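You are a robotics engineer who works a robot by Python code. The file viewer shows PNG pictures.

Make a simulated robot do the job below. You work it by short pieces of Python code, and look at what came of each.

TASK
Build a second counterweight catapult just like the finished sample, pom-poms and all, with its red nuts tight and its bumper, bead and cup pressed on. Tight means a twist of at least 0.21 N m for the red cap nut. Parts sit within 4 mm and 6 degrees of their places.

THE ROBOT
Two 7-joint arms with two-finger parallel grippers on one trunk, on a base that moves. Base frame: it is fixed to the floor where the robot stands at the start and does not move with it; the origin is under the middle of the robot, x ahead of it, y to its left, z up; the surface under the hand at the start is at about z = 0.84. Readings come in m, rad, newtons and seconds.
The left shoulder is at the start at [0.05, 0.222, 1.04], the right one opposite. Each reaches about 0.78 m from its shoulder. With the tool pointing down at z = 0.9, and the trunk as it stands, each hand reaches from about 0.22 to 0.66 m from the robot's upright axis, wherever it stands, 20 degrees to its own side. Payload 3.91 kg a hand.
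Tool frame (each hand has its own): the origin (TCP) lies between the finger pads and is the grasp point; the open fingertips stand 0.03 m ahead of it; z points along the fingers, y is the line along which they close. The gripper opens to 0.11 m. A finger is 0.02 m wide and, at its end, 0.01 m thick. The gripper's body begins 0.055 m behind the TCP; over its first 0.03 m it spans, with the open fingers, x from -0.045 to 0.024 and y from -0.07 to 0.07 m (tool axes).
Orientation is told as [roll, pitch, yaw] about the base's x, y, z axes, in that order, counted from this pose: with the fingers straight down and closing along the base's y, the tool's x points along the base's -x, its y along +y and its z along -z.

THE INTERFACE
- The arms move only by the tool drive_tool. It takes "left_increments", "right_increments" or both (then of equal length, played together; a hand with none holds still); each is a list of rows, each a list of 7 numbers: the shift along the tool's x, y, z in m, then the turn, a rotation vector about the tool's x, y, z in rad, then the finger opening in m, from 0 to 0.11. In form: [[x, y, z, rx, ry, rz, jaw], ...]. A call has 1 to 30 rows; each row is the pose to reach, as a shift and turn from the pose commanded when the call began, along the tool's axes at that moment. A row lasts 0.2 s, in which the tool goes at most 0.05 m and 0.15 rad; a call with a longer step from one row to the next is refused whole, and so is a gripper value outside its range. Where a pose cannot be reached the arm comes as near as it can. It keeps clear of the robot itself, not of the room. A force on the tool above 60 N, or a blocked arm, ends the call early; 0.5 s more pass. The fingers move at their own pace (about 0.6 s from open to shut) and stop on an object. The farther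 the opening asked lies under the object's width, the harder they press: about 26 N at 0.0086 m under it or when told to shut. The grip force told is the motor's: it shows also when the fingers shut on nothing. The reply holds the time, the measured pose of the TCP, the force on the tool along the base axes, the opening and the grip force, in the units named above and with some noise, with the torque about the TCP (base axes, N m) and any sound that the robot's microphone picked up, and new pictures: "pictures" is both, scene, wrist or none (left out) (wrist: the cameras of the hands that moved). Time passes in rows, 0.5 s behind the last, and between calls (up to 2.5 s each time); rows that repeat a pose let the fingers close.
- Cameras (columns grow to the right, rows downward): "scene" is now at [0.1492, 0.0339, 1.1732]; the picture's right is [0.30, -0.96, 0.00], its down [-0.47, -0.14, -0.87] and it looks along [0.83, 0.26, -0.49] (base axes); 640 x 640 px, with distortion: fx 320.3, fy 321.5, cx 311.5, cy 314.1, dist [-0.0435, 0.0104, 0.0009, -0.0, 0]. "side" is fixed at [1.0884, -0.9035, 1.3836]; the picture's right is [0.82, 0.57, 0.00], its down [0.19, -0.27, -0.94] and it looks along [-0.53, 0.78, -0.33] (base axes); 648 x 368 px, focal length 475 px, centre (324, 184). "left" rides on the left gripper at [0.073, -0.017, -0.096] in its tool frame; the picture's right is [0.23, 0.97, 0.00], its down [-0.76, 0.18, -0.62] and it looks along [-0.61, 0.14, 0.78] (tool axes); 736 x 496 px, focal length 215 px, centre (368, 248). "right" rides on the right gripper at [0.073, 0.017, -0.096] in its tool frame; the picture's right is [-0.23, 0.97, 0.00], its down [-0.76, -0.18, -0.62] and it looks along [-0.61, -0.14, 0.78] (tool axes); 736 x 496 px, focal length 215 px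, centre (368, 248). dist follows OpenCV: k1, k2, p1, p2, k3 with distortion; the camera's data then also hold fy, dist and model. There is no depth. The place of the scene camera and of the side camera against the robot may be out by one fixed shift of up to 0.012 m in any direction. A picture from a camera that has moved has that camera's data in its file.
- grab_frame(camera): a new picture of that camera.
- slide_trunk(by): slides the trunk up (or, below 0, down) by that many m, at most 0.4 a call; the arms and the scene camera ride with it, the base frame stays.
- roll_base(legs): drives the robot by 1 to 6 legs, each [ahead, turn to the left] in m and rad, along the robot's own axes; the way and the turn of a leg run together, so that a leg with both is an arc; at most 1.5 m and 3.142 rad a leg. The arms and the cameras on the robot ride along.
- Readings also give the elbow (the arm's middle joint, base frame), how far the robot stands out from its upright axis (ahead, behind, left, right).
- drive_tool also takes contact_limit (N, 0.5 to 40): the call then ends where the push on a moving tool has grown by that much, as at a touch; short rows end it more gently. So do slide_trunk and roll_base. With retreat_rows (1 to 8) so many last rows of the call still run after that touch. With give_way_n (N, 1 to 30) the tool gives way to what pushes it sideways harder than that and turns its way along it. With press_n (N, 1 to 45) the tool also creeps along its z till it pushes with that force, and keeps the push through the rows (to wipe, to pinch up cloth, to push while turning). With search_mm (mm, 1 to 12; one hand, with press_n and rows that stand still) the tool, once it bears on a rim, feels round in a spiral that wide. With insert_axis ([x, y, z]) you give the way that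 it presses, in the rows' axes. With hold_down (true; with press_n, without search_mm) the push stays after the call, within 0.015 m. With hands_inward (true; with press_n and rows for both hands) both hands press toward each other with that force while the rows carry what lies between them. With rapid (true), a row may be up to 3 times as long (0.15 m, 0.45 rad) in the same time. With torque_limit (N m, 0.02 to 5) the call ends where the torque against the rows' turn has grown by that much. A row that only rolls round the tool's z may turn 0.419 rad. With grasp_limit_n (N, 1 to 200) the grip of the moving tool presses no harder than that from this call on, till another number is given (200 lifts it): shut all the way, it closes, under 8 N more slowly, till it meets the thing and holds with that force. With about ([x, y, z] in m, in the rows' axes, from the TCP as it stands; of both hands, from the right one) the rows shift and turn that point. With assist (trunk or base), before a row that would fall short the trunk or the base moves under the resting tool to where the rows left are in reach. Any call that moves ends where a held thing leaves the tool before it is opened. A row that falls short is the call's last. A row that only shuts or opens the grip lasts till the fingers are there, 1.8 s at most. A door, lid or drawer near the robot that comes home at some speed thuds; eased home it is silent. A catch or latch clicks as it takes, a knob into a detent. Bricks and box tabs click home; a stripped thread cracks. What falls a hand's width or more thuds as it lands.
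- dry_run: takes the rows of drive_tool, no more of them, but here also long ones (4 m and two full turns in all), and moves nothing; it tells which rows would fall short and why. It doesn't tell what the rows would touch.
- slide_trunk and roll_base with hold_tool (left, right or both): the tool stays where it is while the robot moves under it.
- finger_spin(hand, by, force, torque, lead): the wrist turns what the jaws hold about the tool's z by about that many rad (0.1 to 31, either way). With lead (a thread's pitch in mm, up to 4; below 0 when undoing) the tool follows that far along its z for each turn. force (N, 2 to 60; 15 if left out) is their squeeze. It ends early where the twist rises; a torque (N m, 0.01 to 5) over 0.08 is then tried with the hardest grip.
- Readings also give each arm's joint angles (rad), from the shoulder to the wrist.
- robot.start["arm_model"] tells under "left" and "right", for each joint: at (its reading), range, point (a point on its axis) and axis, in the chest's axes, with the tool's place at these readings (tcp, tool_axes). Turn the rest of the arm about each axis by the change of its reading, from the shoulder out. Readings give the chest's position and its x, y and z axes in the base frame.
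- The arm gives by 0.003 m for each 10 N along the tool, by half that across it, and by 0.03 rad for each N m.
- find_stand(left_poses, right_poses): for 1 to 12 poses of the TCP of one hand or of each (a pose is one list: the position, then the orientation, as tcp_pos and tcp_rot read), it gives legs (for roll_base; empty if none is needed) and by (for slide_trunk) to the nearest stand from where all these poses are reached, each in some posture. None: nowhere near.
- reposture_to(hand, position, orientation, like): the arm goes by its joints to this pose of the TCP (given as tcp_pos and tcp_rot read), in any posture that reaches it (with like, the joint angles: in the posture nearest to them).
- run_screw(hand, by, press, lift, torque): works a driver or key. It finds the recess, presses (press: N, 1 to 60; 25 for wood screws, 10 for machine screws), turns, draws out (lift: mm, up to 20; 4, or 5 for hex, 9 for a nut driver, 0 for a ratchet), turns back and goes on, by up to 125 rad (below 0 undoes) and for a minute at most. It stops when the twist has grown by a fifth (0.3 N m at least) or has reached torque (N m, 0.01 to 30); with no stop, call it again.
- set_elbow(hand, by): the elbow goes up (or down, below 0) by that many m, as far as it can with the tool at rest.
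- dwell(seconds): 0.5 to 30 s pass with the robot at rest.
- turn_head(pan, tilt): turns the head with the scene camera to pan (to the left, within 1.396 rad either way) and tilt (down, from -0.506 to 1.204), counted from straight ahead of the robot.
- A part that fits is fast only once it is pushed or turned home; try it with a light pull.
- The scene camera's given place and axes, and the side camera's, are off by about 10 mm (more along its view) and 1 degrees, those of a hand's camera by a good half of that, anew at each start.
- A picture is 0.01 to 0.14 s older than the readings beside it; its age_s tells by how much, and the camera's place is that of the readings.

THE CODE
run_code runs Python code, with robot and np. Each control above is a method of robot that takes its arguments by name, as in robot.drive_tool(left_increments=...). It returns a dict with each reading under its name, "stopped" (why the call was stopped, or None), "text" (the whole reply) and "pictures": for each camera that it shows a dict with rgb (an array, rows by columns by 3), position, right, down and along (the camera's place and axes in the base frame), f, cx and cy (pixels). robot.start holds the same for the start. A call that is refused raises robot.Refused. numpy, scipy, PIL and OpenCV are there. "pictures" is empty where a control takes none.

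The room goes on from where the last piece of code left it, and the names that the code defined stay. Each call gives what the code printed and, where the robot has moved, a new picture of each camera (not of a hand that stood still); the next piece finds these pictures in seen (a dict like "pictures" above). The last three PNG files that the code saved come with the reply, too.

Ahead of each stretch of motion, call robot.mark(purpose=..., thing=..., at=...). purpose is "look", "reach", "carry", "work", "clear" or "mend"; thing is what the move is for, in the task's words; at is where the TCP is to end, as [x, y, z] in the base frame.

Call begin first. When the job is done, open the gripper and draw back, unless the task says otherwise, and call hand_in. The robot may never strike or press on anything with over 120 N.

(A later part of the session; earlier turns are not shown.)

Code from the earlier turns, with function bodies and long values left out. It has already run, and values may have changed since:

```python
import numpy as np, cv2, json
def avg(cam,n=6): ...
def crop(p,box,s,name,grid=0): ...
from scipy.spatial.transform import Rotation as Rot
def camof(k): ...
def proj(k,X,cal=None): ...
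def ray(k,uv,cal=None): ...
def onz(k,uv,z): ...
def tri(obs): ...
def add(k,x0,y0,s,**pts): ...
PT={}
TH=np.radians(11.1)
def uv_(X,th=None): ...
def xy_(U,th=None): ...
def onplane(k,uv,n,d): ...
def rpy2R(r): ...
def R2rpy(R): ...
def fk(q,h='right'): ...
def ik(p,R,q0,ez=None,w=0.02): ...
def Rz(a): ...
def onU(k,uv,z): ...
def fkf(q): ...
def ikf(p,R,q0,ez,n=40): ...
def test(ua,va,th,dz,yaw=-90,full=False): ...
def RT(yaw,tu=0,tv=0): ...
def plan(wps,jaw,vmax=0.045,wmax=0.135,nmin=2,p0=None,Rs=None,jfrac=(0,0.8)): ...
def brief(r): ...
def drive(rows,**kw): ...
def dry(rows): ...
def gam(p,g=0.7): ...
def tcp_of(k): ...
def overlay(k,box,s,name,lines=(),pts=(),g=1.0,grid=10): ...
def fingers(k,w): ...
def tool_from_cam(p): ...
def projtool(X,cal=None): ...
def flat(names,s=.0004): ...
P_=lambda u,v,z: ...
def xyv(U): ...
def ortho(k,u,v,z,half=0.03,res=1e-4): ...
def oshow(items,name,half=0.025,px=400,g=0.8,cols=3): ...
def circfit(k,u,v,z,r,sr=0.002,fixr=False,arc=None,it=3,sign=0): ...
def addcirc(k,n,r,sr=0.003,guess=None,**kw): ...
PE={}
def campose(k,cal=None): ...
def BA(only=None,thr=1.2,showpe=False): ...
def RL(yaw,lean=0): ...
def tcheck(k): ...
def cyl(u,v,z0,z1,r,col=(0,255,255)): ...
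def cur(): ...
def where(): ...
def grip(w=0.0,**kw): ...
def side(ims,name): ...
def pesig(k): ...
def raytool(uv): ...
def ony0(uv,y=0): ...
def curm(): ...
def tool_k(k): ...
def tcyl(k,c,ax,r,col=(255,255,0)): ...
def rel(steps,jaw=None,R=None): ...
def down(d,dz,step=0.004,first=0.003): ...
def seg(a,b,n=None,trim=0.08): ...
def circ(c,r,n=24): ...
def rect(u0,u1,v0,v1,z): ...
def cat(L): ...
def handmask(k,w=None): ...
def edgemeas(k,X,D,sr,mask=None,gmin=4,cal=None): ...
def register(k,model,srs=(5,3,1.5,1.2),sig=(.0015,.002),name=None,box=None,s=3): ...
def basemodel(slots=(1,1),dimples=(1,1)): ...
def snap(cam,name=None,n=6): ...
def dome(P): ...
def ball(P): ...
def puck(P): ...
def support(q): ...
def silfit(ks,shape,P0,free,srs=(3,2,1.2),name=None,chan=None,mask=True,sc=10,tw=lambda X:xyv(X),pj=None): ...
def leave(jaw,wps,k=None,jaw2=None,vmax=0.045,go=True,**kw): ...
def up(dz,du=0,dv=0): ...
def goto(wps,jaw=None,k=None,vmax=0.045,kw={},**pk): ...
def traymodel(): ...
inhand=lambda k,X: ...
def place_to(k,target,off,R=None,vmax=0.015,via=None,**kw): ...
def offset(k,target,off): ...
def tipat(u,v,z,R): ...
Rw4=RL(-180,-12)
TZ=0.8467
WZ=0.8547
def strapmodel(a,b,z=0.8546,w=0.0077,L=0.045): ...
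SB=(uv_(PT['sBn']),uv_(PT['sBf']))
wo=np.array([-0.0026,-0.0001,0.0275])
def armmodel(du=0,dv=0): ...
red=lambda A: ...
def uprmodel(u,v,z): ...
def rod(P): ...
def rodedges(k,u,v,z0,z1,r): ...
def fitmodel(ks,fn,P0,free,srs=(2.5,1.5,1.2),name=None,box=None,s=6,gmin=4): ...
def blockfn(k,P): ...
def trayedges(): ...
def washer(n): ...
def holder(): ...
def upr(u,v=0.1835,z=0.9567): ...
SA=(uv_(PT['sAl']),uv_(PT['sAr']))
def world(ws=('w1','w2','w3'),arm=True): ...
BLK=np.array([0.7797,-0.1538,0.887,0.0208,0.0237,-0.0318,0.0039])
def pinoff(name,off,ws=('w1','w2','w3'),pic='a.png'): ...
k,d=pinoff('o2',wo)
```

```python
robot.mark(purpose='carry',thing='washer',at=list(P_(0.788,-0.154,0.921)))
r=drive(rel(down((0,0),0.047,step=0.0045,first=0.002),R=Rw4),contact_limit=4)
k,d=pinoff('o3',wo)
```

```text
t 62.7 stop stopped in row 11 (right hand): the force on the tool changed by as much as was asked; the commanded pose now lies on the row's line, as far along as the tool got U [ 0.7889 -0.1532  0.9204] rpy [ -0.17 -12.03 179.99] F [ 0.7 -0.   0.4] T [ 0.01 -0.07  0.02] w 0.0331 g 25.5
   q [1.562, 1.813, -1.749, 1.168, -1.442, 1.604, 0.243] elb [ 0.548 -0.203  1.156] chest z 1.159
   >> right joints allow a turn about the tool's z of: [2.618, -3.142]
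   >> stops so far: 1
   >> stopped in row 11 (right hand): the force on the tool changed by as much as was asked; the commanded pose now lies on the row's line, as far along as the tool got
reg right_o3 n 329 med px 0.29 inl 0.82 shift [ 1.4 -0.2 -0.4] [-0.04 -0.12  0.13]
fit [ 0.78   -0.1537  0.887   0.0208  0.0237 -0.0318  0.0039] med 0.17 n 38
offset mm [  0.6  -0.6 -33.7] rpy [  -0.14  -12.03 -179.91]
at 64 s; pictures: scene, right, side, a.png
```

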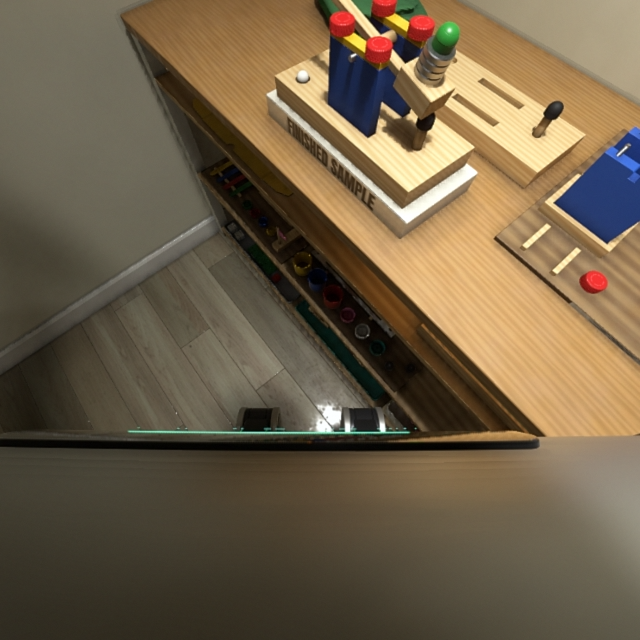

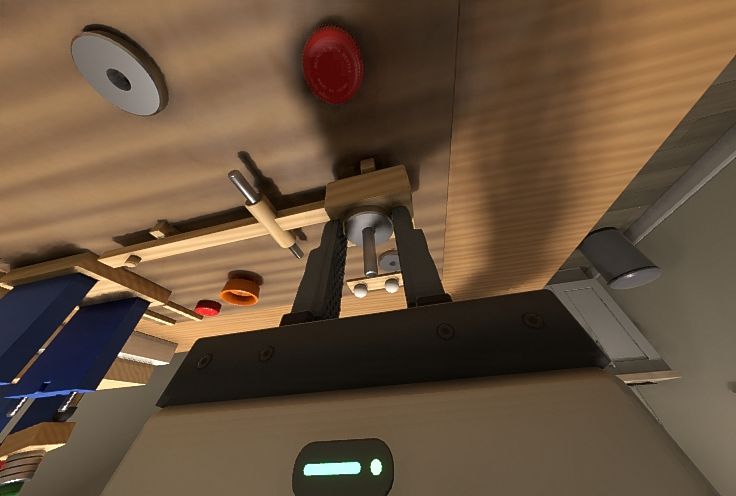

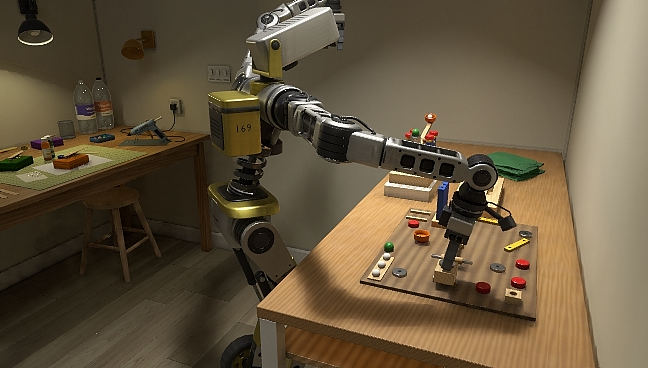

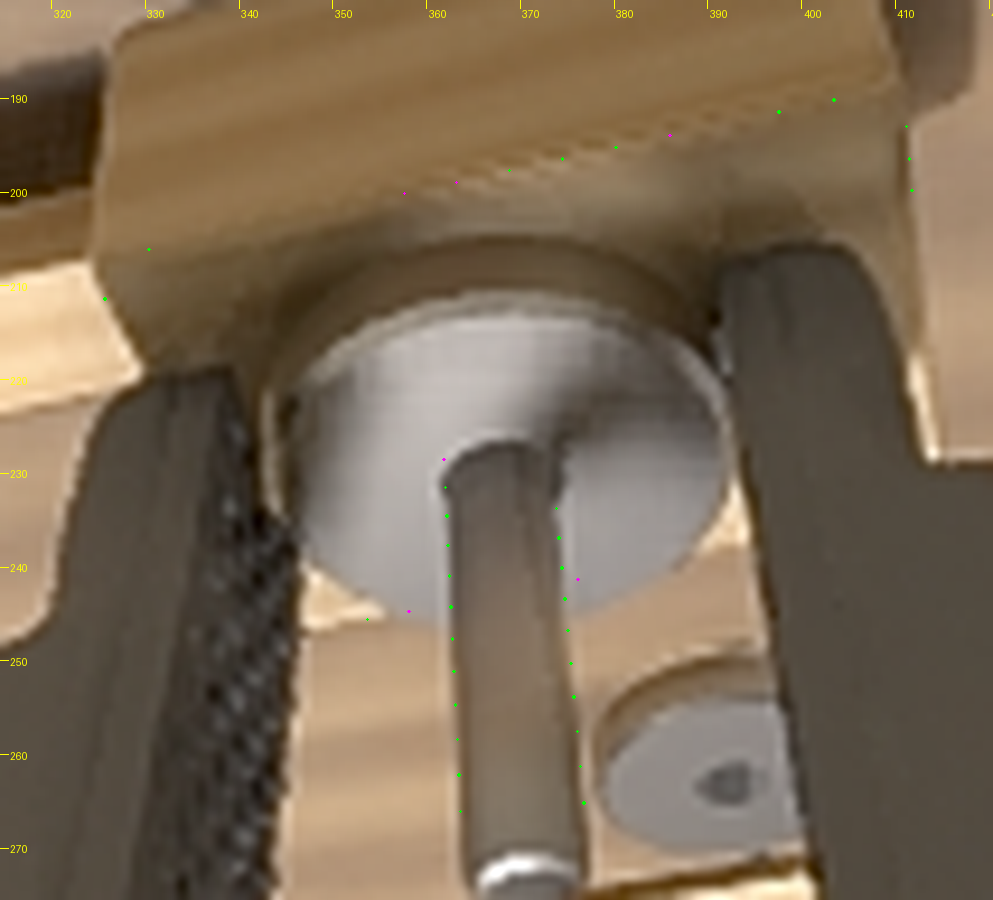

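```python
Rv=RT(-180)
U1=uv_(PT['w1'])
robot.mark(purpose='reach',thing='washer',at=list(P_(U1[0],U1[1],0.88)))
leave(0.046,[up(0.045),(P_(0.765,-0.157,0.985),RL(-180,-9)),(P_(0.70,-0.161,0.965),RL(-180,-2)),(P_(U1[0],U1[1],0.912),Rv)],k=k,vmax=0.035)
k=snap('right','p',6); register(k,world(('w2','w3')),name='b.png',box=(0,0,736,330),s=1.9)
c=circfit(k,U1[0],U1[1],WZ,0.0045,0.002); c2=circfit(k,*c[0],0.0161,0.0015); print(c,c2,uv_(tool_k(k)[0]))
oshow([(k,*c[0],[.0045,.0161])],'a.png',half=.022)
```

```text
dry: 10 every row is in reach
t 67.2 stop None U [ 0.6774 -0.1635  0.9106] rpy [  0.06   0.   179.99] F [ 0.3 -0.9 -0.1] T [0.01 0.01 0.  ] w 0.0459 g 0.1
   q [1.653, 2.328, -1.773, 1.876, -1.667, 1.452, 0.459] elb [ 0.413 -0.271  1.137] chest z 1.1561
   >> right joints allow a turn about the tool's z of: [2.618, -3.316]
   >> stops so far: 1
reg right_p n 139 med px 0.31 inl 0.76 shift [-0.5 -1.1 -1.2] [-0.02 -0.05 -0.21]
(array([ 0.6785, -0.1623,  0.8547]), np.float64(0.004406138207917507), 0.052868807646831106, 72) (array([ 0.6794, -0.1624,  0.8547]), np.float64(0.016673491696456093), 0.11630410905996182, 70) [ 0.6765 -0.1641  0.9115]
at 67 s; pictures: scene, right, side, b.png, a.png
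```

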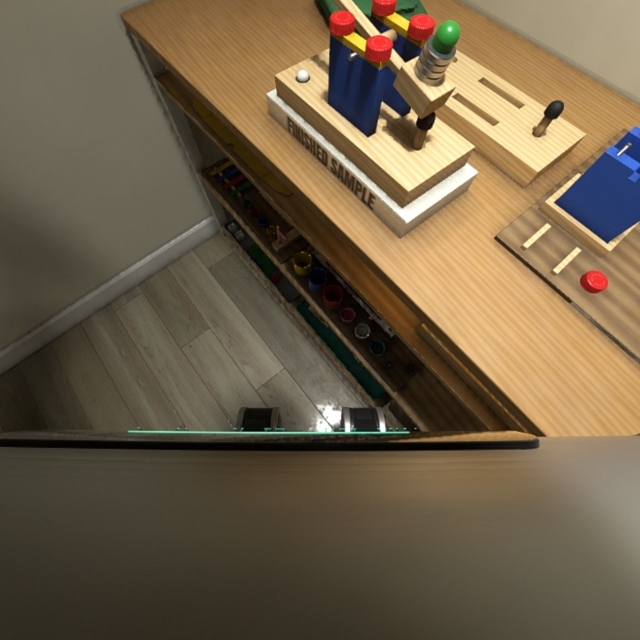

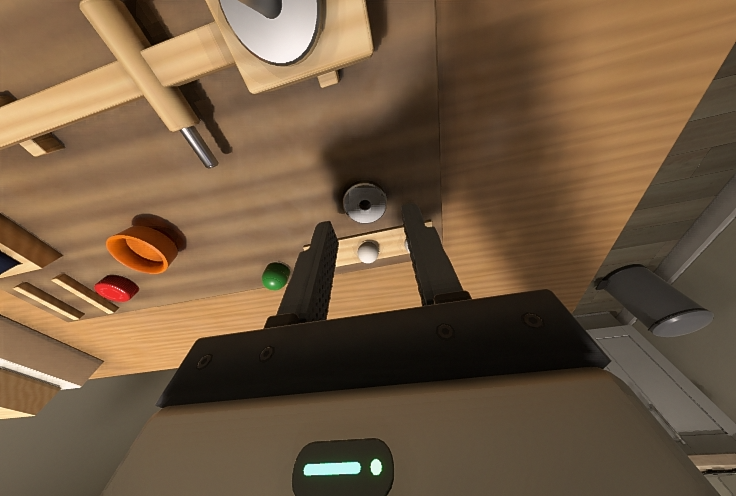

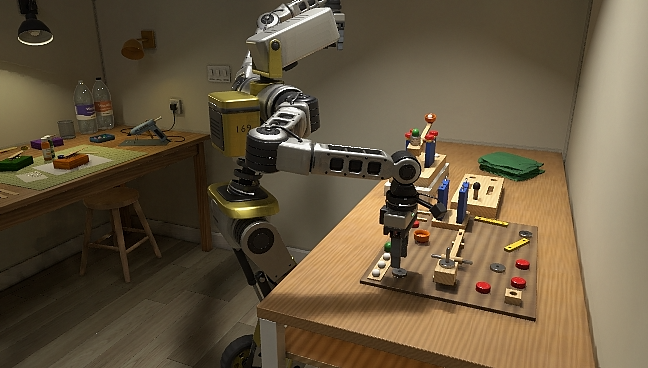

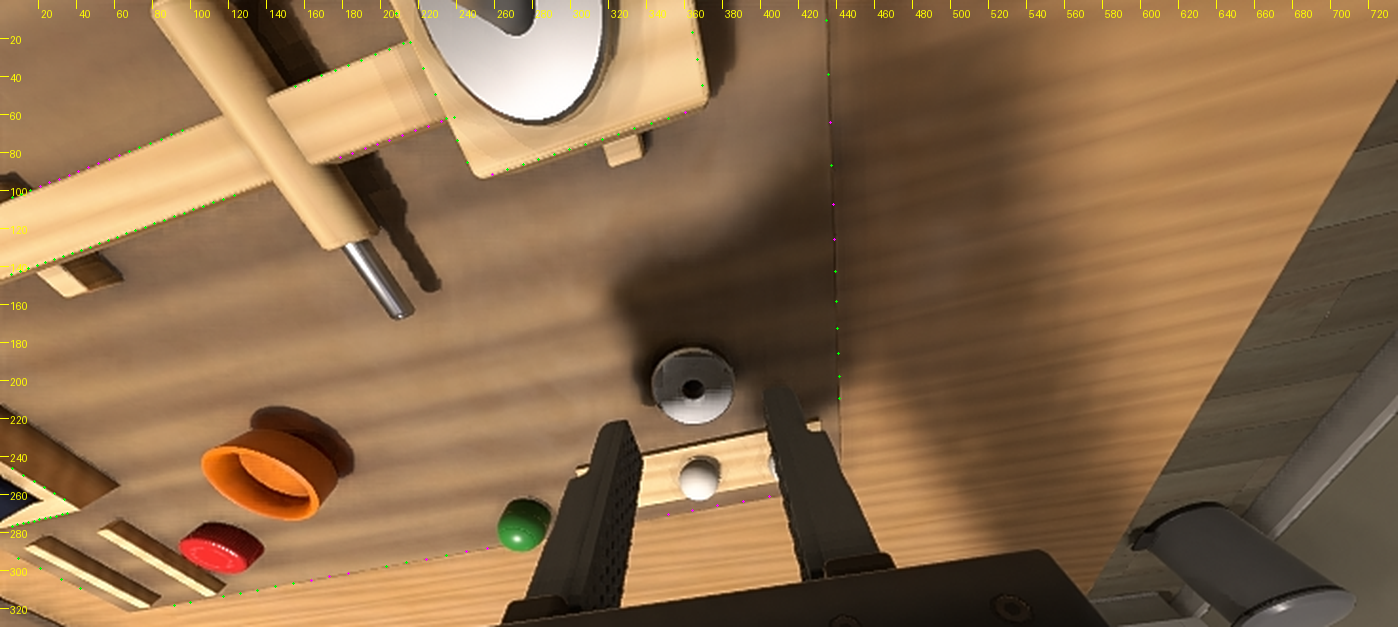

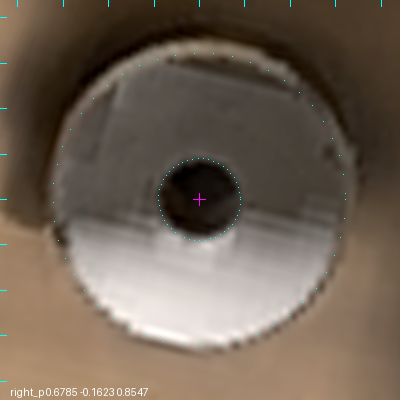

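```python
def tailrows(rows,Rs,ds):
    "append slow rows that sink by the steps ds (m)"
    rows=[list(r) for r in rows]; dn=Rs.T@np.array([0,0,-1.])
    for d in ds:
        r=list(rows[-1]); r[:3]=list(map(float,np.array(r[:3])+dn*d)); rows.append(r)
    return rows
def carry(wps,k=None,tail=(0.006,0.004,0.002),jaw=None,vmax=0.045):
    p0,Rs=tool_k(k) if k else curm()
    W=[w(p0,Rs) if callable(w) else w for w in wps]
    W[-1]=(W[-1][0]+[0,0,sum(tail)],W[-1][1])
    rows=tailrows(plan(W,jaw,p0=p0,Rs=Rs,vmax=vmax),Rs,tail)
    d=dry(rows)
    if 'every row is in reach' not in d['text']: raise RuntimeError('not in reach')
    return drive(rows)
def washer_in_hand(k,guess):
    c=circfit(k,guess[0],guess[1],WZ,0.0045,0.002); p,R=tool_k(k); o=R.T@(xyv(c[0])-p); print('washer in hand',o,c[1:], 'tcp',uv_(p)); return o
goto([(P_(c[0][0]-0.0005,c[0][1],0.893),Rv),(P_(c[0][0]-0.0005,c[0][1],0.8802),Rv)],None,k=k,vmax=0.015)
r=grip(0.0)
k=snap('right','q',5); register(k,world(('w2','w3')))
wo=washer_in_hand(k,c[0]); overlay(k,(320,190,420,270),7,'b.png',g=.7)
assert 0.031<r['right_gripper_width']<0.035
PINT=np.array([0.7800,-0.1538,0.929])
robot.mark(purpose='carry',thing='washer',at=list(xyv(PINT+[0,0,-0.026])-Rv@wo))
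T=xyv(PINT+[0,0,0.0076+0.003])-Rv@wo
carry([up(0.05),(T+xyv((-0.045,-0.003,0.028)),Rv),(T+xyv((-0.008,0,0.024)),Rv),(T,Rv)],k=k,vmax=0.035)
k,d=pinoff('q2',wo,ws=('w2','w3'))
```

```text
dry: 4 every row is in reach
t 68.2 stop None U [ 0.6809 -0.1598  0.8823] rpy [  -0.06   -0.06 -179.55] F [-0.3  0.1  0.2] T [-0.01  0.01 -0.01] w 0.0459 g 0.1
   q [1.686, 2.304, -1.878, 1.848, -1.707, 1.379, 0.459] elb [ 0.42  -0.269  1.131] chest z 1.156
   >> right joints allow a turn about the tool's z of: [2.618, -3.491]
   >> stops so far: 1
t 68.8 stop None U [ 0.681  -0.1599  0.8821] rpy [  -0.06   -0.06 -179.55] F [ 0.4 -0.5  0.2] T [-0.03  0.03 -0.01] w 0.0328 g 25.9
   q [1.686, 2.304, -1.878, 1.848, -1.707, 1.379, 0.459] elb [ 0.42  -0.269  1.131] chest z 1.1561
   >> right joints allow a turn about the tool's z of: [2.618, -3.491]
   >> stops so far: 1
reg right_q n 90 med px 0.24 inl 0.8 shift [-0.6  0.1 -1. ] [ 0.04 -0.   -0.13]
washer in hand [-0.0034  0.0034  0.0268] (np.float64(0.004095245759376933), 0.3155035165812092, 69) tcp [ 0.6798 -0.1595  0.8815]
dry: 11 every row is in reach
t 71.4 stop None U [ 0.7833 -0.1494  0.9653] rpy [  0.23  -0.23 179.93] F [ 1.  -0.6 -0.8] T [ 0.   -0.03  0.  ] w 0.0329 g 25.7
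   q [1.571, 1.981, -1.571, 1.45, -1.574, 1.576, 0.37] elb [ 0.506 -0.236  1.157] chest z 1.1551
   >> right joints allow a turn about the tool's z of: [2.618, -3.316]
   >> stops so far: 1
reg right_q2 n 438 med px 0.3 inl 0.82 shift [ 0.1  1.5 -0.2] [-0.1  -0.14  0.03]
fit [ 0.7796 -0.1535  0.887   0.0208  0.0237 -0.0318  0.0039] med 0.2 n 44
offset mm [ 0.2 -0.  10.1] rpy [  0.34  -0.06 179.98]
at 71 s; pictures: scene, right, side, b.png, a.png
```

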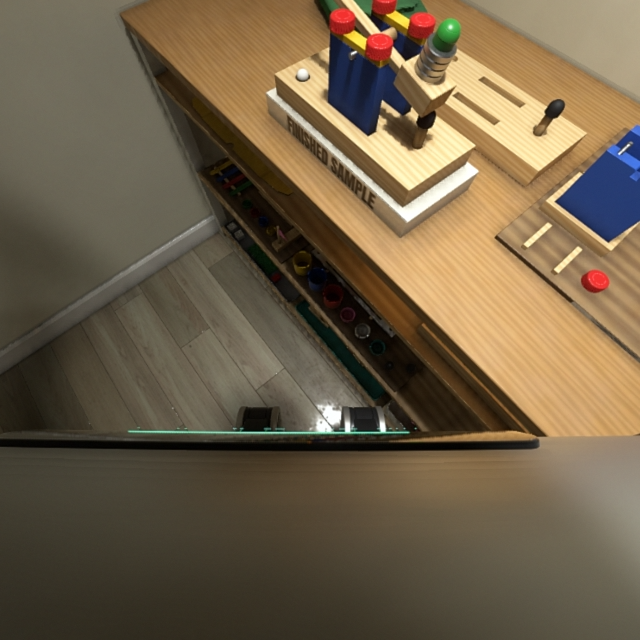

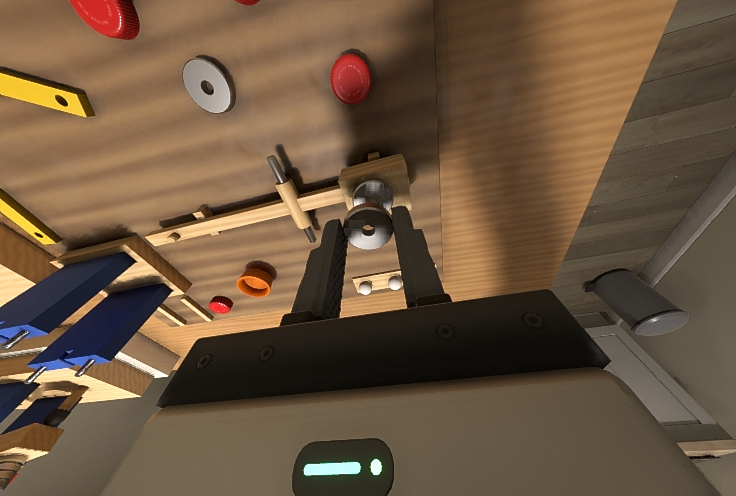

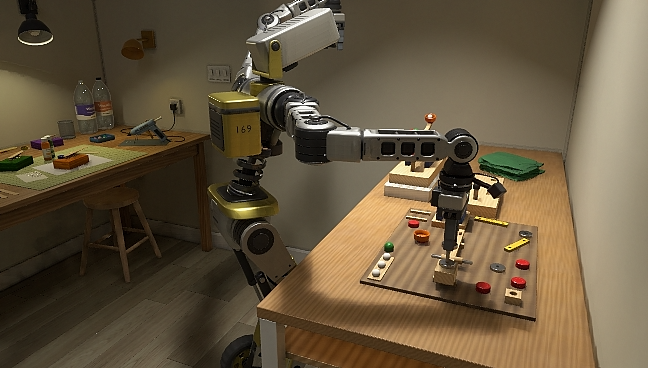

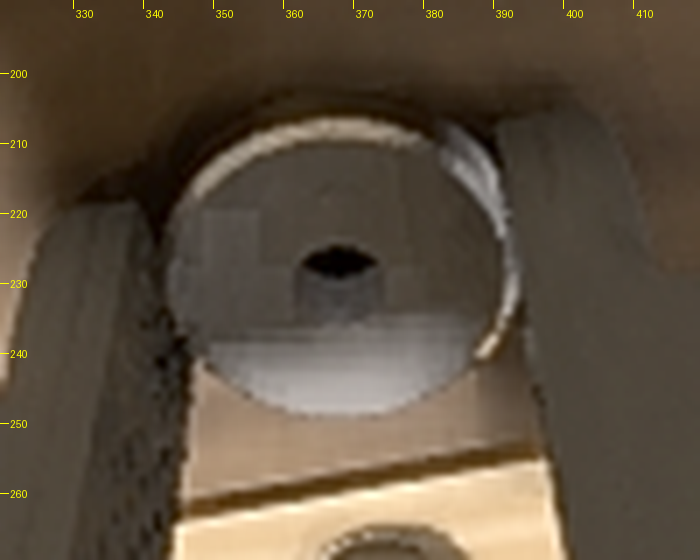

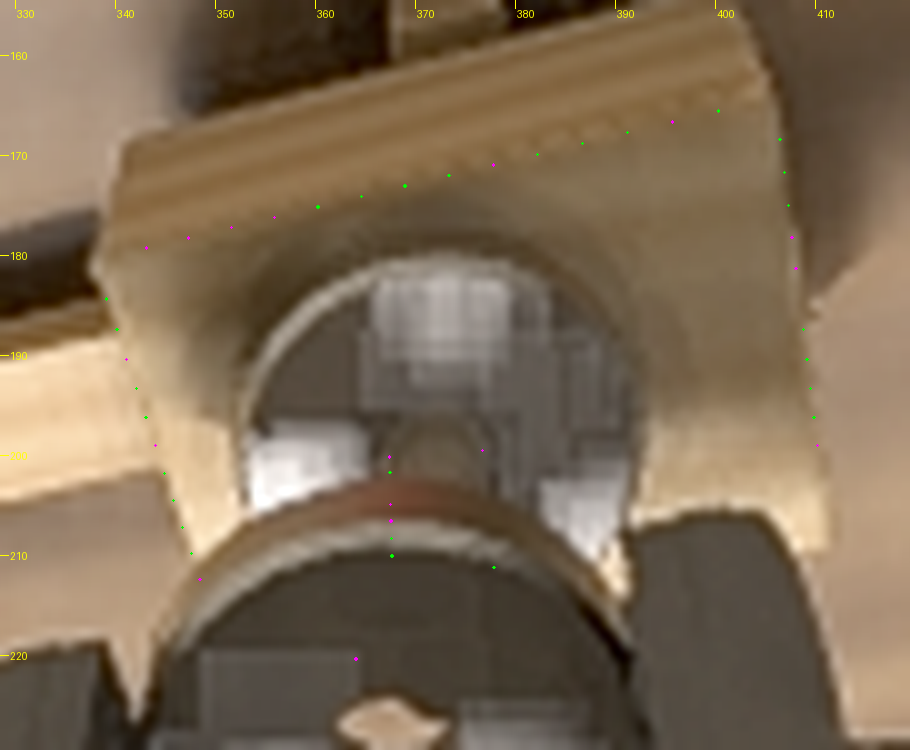

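```python
def held_washer(k,x0,z0,lean=0,pic='b.png'):
    p,R=tool_k(k); best=None
    def fn(k,P):
        c=uv_(p+R@np.array(P[:3])); return [circ(c,.0045,24),circ(c,.0157,40)]
    o=fitmodel([k],fn,[x0,-0.0002,z0],[0],srs=(2.5,1.5,1.2),name=pic); return np.array(o)
p,R=tool_k('right_q'); o=R.T@(onz('right_q',(367.9,230.2),WZ)-p); print(o)
wo=held_washer(k,o[0],o[2]); print(wo)
d=offset(k,[0.7796,-0.1535,0.929],wo)
```

```text
[-0.0015 -0.0002  0.0268]
fit [-0.0015 -0.0002  0.0268] med 0.18 n 47
[-0.0015 -0.0002  0.0268]
offset mm [ 2.1  3.6 10. ] rpy [  0.34  -0.06 179.98]
at 71 s; pictures: b.png
```

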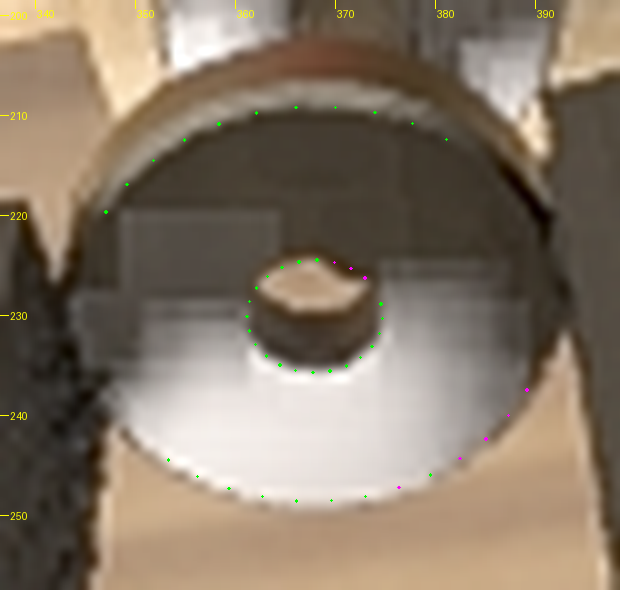

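```python
def shift(d,R,n=3,dz=0.0):
    return drive(rel([(d[0]*f,d[1]*f,dz*f) for f in ([.6,.9,1] if n==3 else np.linspace(0,1,n+1)[1:])],R=R))
shift(-d*0.9,Rv,dz=-0.001)
k,d=pinoff('q3',wo,ws=('w2','w3'))
if np.hypot(d[0],d[1])<0.0011:
    r=drive(rel(down((-d[0]*.3,-d[1]*.3),d[2]+0.929-0.8946-0.0076+0.004,step=0.0045,first=0.001),R=Rv),contact_limit=4)
    k,d=pinoff('q4',wo,ws=('w2','w3'))
```

```text
t 72.1 stop None U [ 0.7823 -0.1527  0.9648] rpy [  0.23  -0.23 179.93] F [-0.   0.4  0.5] T [0.02 0.01 0.01] w 0.0329 g 25.7
   q [1.569, 1.988, -1.571, 1.449, -1.573, 1.574, 0.363] elb [ 0.505 -0.233  1.156] chest z 1.1551
   >> right joints allow a turn about the tool's z of: [2.618, -3.316]
   >> stops so far: 1
reg right_q3 n 433 med px 0.31 inl 0.82 shift [-0.3  0.3  1. ] [-0.08 -0.06  0.11]
fit [ 0.7802 -0.154   0.887   0.0208  0.0237 -0.0318  0.0039] med 0.37 n 49
offset mm [0.6 1.5 9.7] rpy [   0.33   -0.02 -180.  ]
at 72 s; pictures: scene, side, a.png
```

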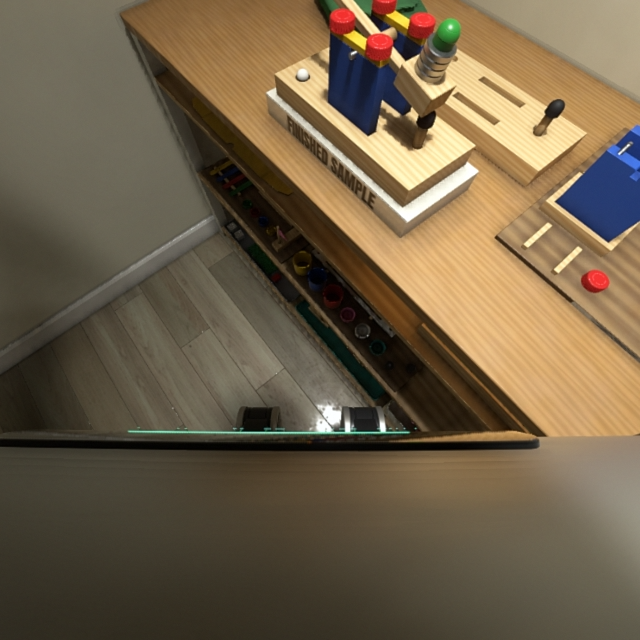

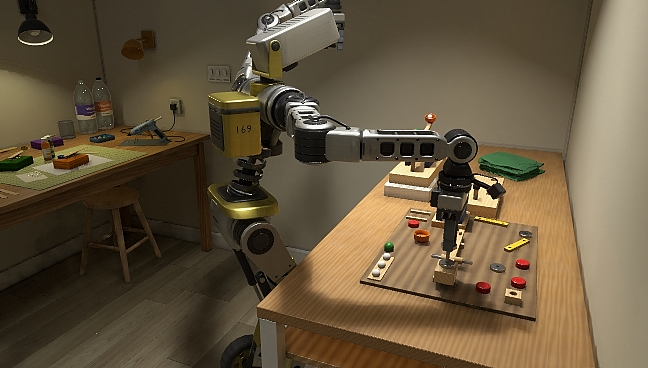

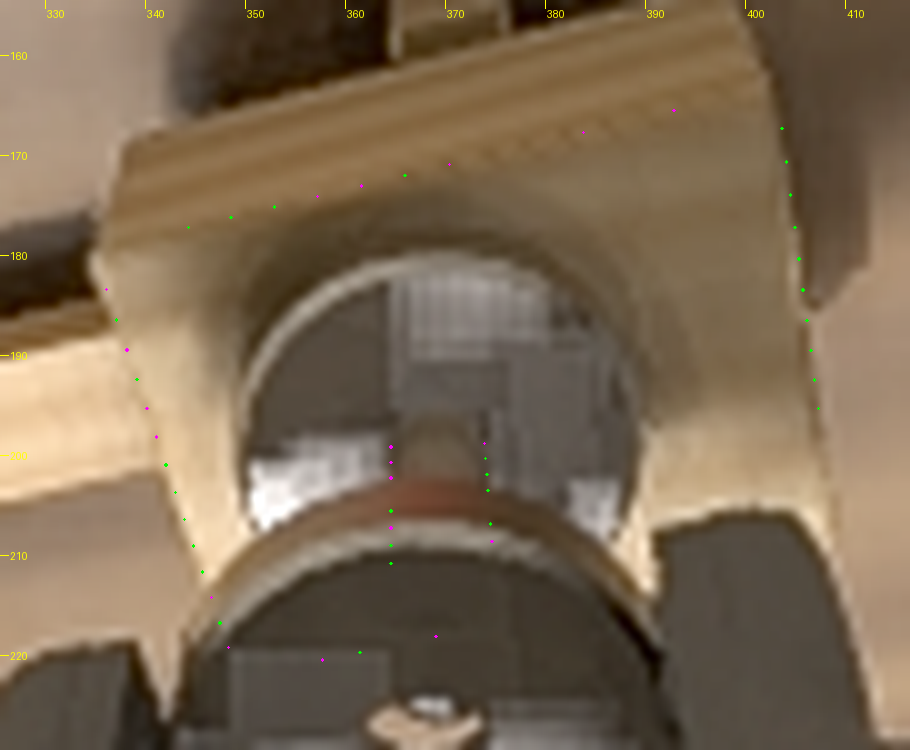

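```python
st=[(-0.0006,-0.0009,0),(-0.0008,-0.0012,-0.0005)]+down((-0.0008,-0.0012),0.0097+0.929-0.8946-0.0076+0.004,step=0.0045,first=0.002)
r=drive(rel(st,R=Rv),contact_limit=4)
k,d=pinoff('q4',wo,ws=('w2','w3'))
```

```text
t 75.1 stop stopped in row 12 (right hand): the force on the tool changed by as much as was asked; the commanded pose now lies on the row's line, as far along as the tool got U [ 0.7812 -0.1544  0.9301] rpy [  0.23  -0.23 179.93] F [0.8 0.5 0.8] T [ 0.04 -0.02  0.03] w 0.0328 g 26.2
   q [1.614, 1.99, -1.717, 1.447, -1.58, 1.466, 0.358] elb [ 0.506 -0.237  1.148] chest z 1.1589
   >> right joints allow a turn about the tool's z of: [2.618, -3.316]
   >> stops so far: 1
   >> stopped in row 12 (right hand): the force on the tool changed by as much as was asked; the commanded pose now lies on the row's line, as far along as the tool got
reg right_q4 n 275 med px 0.22 inl 0.9 shift [ 0.1  1.1 -1.3] [-0.07 -0.07  0.17]
fit [ 0.7792 -0.155   0.887   0.0208  0.0237 -0.0318  0.0039] med 0.25 n 41
offset mm [  0.2   0.  -25.5] rpy [   0.26   -0.09 -179.81]
at 75 s; pictures: scene, right, side, a.png
```

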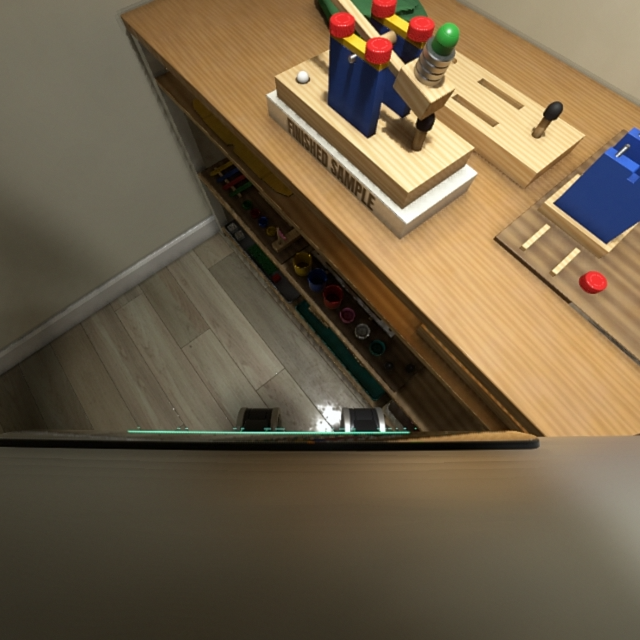

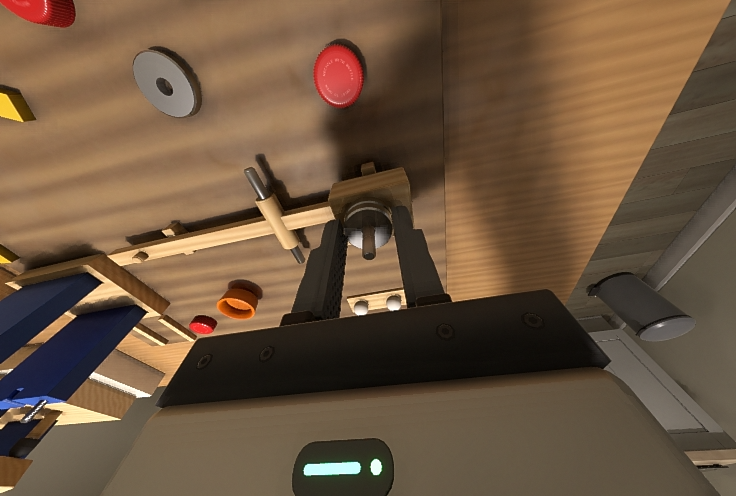

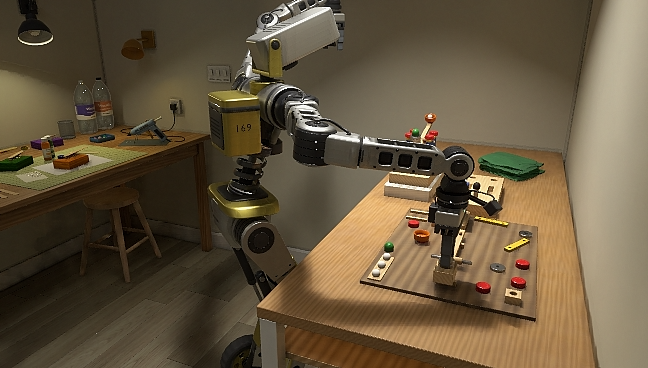

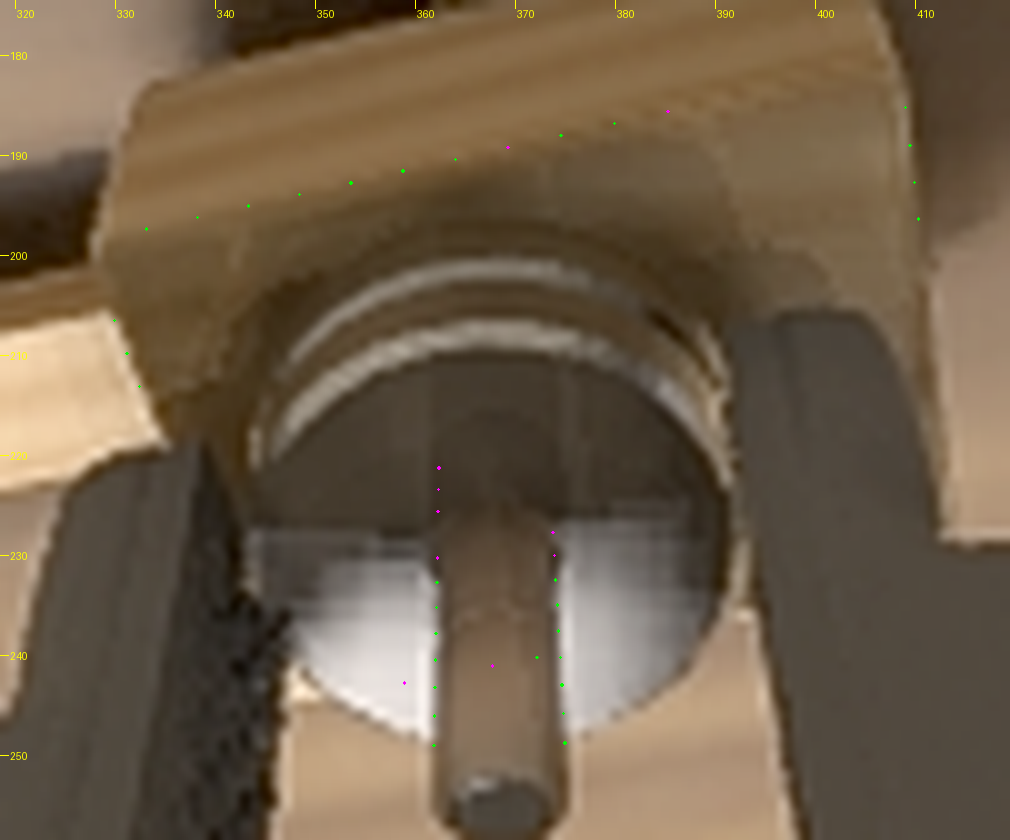

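```python
U2=uv_(PT['w2'])
robot.mark(purpose='reach',thing='washer',at=list(P_(U2[0],U2[1],0.88)))
leave(0.046,[up(0.04),(P_(0.80,-0.135,0.982),Rv),(P_(0.865,-0.065,0.955),Rv),(P_(U2[0],U2[1],0.912),Rv)],k=k,vmax=0.04)
k=snap('right','r',6); register(k,world(('w2','w3')))
c=circfit(k,U2[0],U2[1],WZ,0.0045,0.002); print(c,uv_(tool_k(k)[0]))
assert np.hypot(*(c[0]-U2)[:2])<0.0025
goto([(P_(c[0][0],c[0][1],0.893),Rv),(P_(c[0][0],c[0][1],0.8795),Rv)],None,k=k,vmax=0.015)
r=grip(0.0)
k=snap('right','s',5); register(k,world(('w3',)))
p,R=tool_k(k); o=R.T@(xyv(c[0])-p); print(o,uv_(p))
wo=held_washer(k,o[0],o[2])
```

```text
dry: 9 every row is in reach
t 78.0 stop None U [ 0.8814 -0.051   0.9123] rpy [ -0.17   0.   179.82] F [ 0.9 -0.2 -0.2] T [-0.01  0.01  0.01] w 0.0458 g 0.0
   q [1.412, 1.492, -1.621, 0.955, -1.457, 1.393, 0.354] elb [ 0.611 -0.128  1.153] chest z 1.1589
   >> right joints allow a turn about the tool's z of: [2.618, -3.316]
   >> stops so far: 1
reg right_r n 363 med px 0.29 inl 0.85 shift [ 0.1  0.8 -0.8] [-0.03  0.04  0.15]
(array([ 0.8807, -0.0502,  0.8547]), np.float64(0.004279519094397929), 0.07455896069731528, 72) [ 0.8822 -0.0512  0.9124]
dry: 4 every row is in reach
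t 79.1 stop None U [ 0.8788 -0.0505  0.8818] rpy [ -0.17   0.11 179.82] F [-0.5  0.8 -0.1] T [0.03 0.03 0.  ] w 0.0458 g 0.1
   q [1.333, 1.473, -1.655, 0.944, -1.396, 1.297, 0.347] elb [ 0.609 -0.126  1.144] chest z 1.1589
   >> right joints allow a turn about the tool's z of: [2.618, -3.316]
   >> stops so far: 1
t 79.9 stop None U [ 0.8808 -0.0503  0.8821] rpy [ -0.17   0.11 179.82] F [0.7 0.4 0.1] T [ 0.    0.02 -0.01] w 0.0316 g 26.4
   q [1.333, 1.47, -1.653, 0.937, -1.395, 1.299, 0.346] elb [ 0.612 -0.127  1.142] chest z 1.1589
   >> right joints allow a turn about the tool's z of: [2.618, -3.316]
   >> stops so far: 1
reg right_s n 274 med px 0.3 inl 0.85 shift [ 0.2  0.1 -0.8] [-0.02  0.01  0.12]
[ 0.0001 -0.0004  0.0272] [ 0.8805 -0.0506  0.8819]
fit [ 0.0009 -0.0002  0.0272] med 0.2 n 44
at 80 s; pictures: scene, right, side, b.png
```

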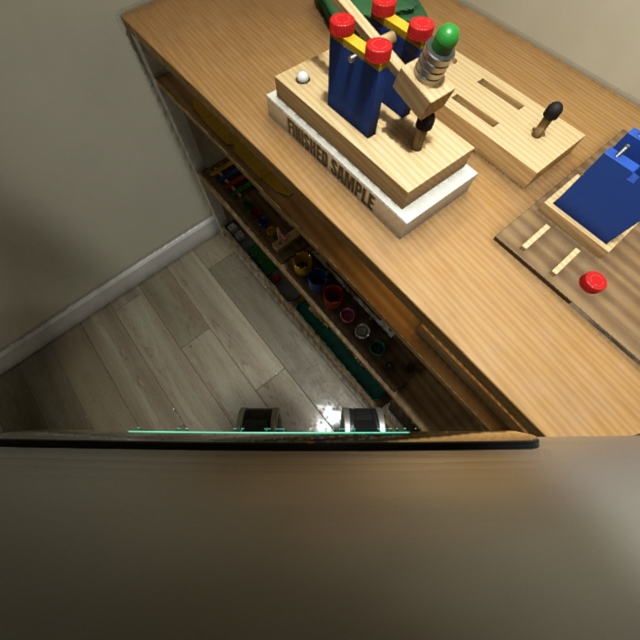

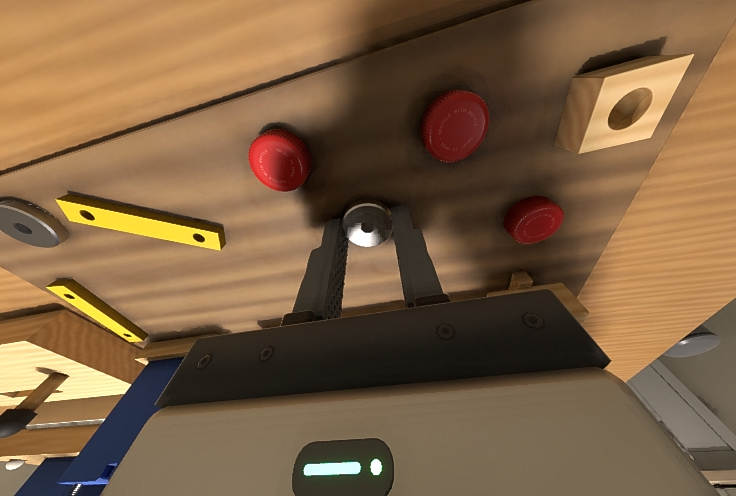

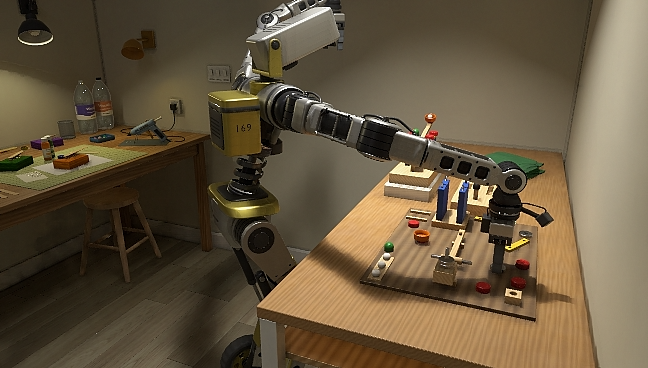

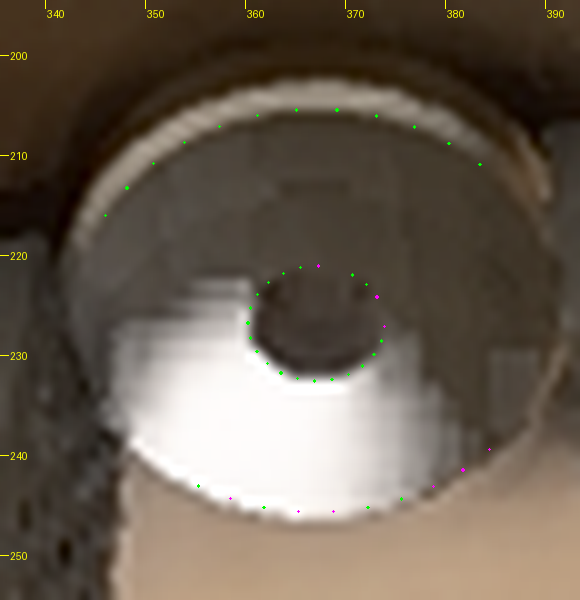

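```python
PINT=np.array([0.7795,-0.1545,0.929])
robot.mark(purpose='carry',thing='washer',at=list(xyv(PINT+[0,0,-0.018])-Rv@wo))
T=xyv(PINT+[0,0,0.008+0.003])-Rv@wo
carry([up(0.04),(T+xyv((0.05,0.05,0.018)),Rv),(T+xyv((0.006,0.006,0.022)),Rv),(T,Rv)],k=k,vmax=0.035)
def blockfn(k,P):
    u,v,z,hw,v1,v0,r=P
    C=[(u-hw,v+v0,z),(u+hw,v+v0,z),(u+hw,v+v1,z),(u-hw,v+v1,z)]
    L=[seg(C[i],C[(i+1)%4],n=14) for i in (0,1,2)]+[seg((u+hw,v+v0,z-.0265),(u+hw,v+v1,z-.0265),n=14)]
    for s in (-1,1): L.append(seg((u-.0003+s*.007,v+.027,0.868),(u-.0005+s*.007,v+.065,0.868),n=10))
    return L
for kx in ('right_o2','right_o3','right_q2','right_q3','right_q4'): fitmodel([kx],blockfn,BLK,[0,1])
k,d=pinoff('s2',wo,ws=('w3',))
def held_tilt(k,o,pic='b.png'):
    p,R=tool_k(k)
    def fn(k,P):
        Q=Rot.from_rotvec([0,P[3],0]).as_matrix(); out=[]
        for rr,n in ((.0045,24),(P[4],40)):
            X,D=circ((0,0,0),rr,n); out.append((((X@Q.T+P[:3])@R.T+p)@Rz(TH),(D@Q.T@R.T)@Rz(TH)))
        return out
    return fitmodel([k],fn,[o[0],o[1],o[2],0,.0157],[0,1,3,4],name=pic)
for kx,o in (('right_q3',[-0.0015,-0.0002,0.0268]),(k,wo)): held_tilt(kx,o)
```

```text
dry: 12 every row is in reach
t 82.7 stop None U [ 0.7777 -0.1522  0.9674] rpy [  0.11   0.   179.93] F [ 0.8 -0.1 -0.9] T [0.02 0.03 0.  ] w 0.0316 g 26.3
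   q [1.628, 2.005, -1.599, 1.477, -1.599, 1.593, 0.374] elb [ 0.5   -0.238  1.152] chest z 1.1584
   >> right joints allow a turn about the tool's z of: [2.618, -3.316]
   >> stops so far: 1
fit [ 0.7798 -0.1538  0.887   0.0208  0.0237 -0.0318  0.0039] med 0.33 n 71
fit [ 0.7802 -0.1538  0.887   0.0208  0.0237 -0.0318  0.0039] med 0.19 n 36
fit [ 0.7802 -0.1536  0.887   0.0208  0.0237 -0.0318  0.0039] med 0.3 n 70
fit [ 0.7802 -0.154   0.887   0.0208  0.0237 -0.0318  0.0039] med 0.31 n 68
fit [ 0.7794 -0.1551  0.887   0.0208  0.0237 -0.0318  0.0039] med 0.2 n 47
reg right_s2 n 373 med px 0.29 inl 0.8 shift [ 0.3  1.  -0.8] [ 0.02 -0.05  0.16]
fit [ 0.7793 -0.1551  0.887   0.0208  0.0237 -0.0318  0.0039] med 0.08 n 67
offset mm [-0.4  3.1 11.1] rpy [   0.12   -0.03 -179.94]
fit [-0.0016 -0.0002  0.0268 -0.0053  0.0158] med 0.16 n 48
fit [ 0.0008 -0.0002  0.0272 -0.0091  0.0158] med 0.13 n 45
at 83 s; pictures: scene, right, side, a.png, b.png
```

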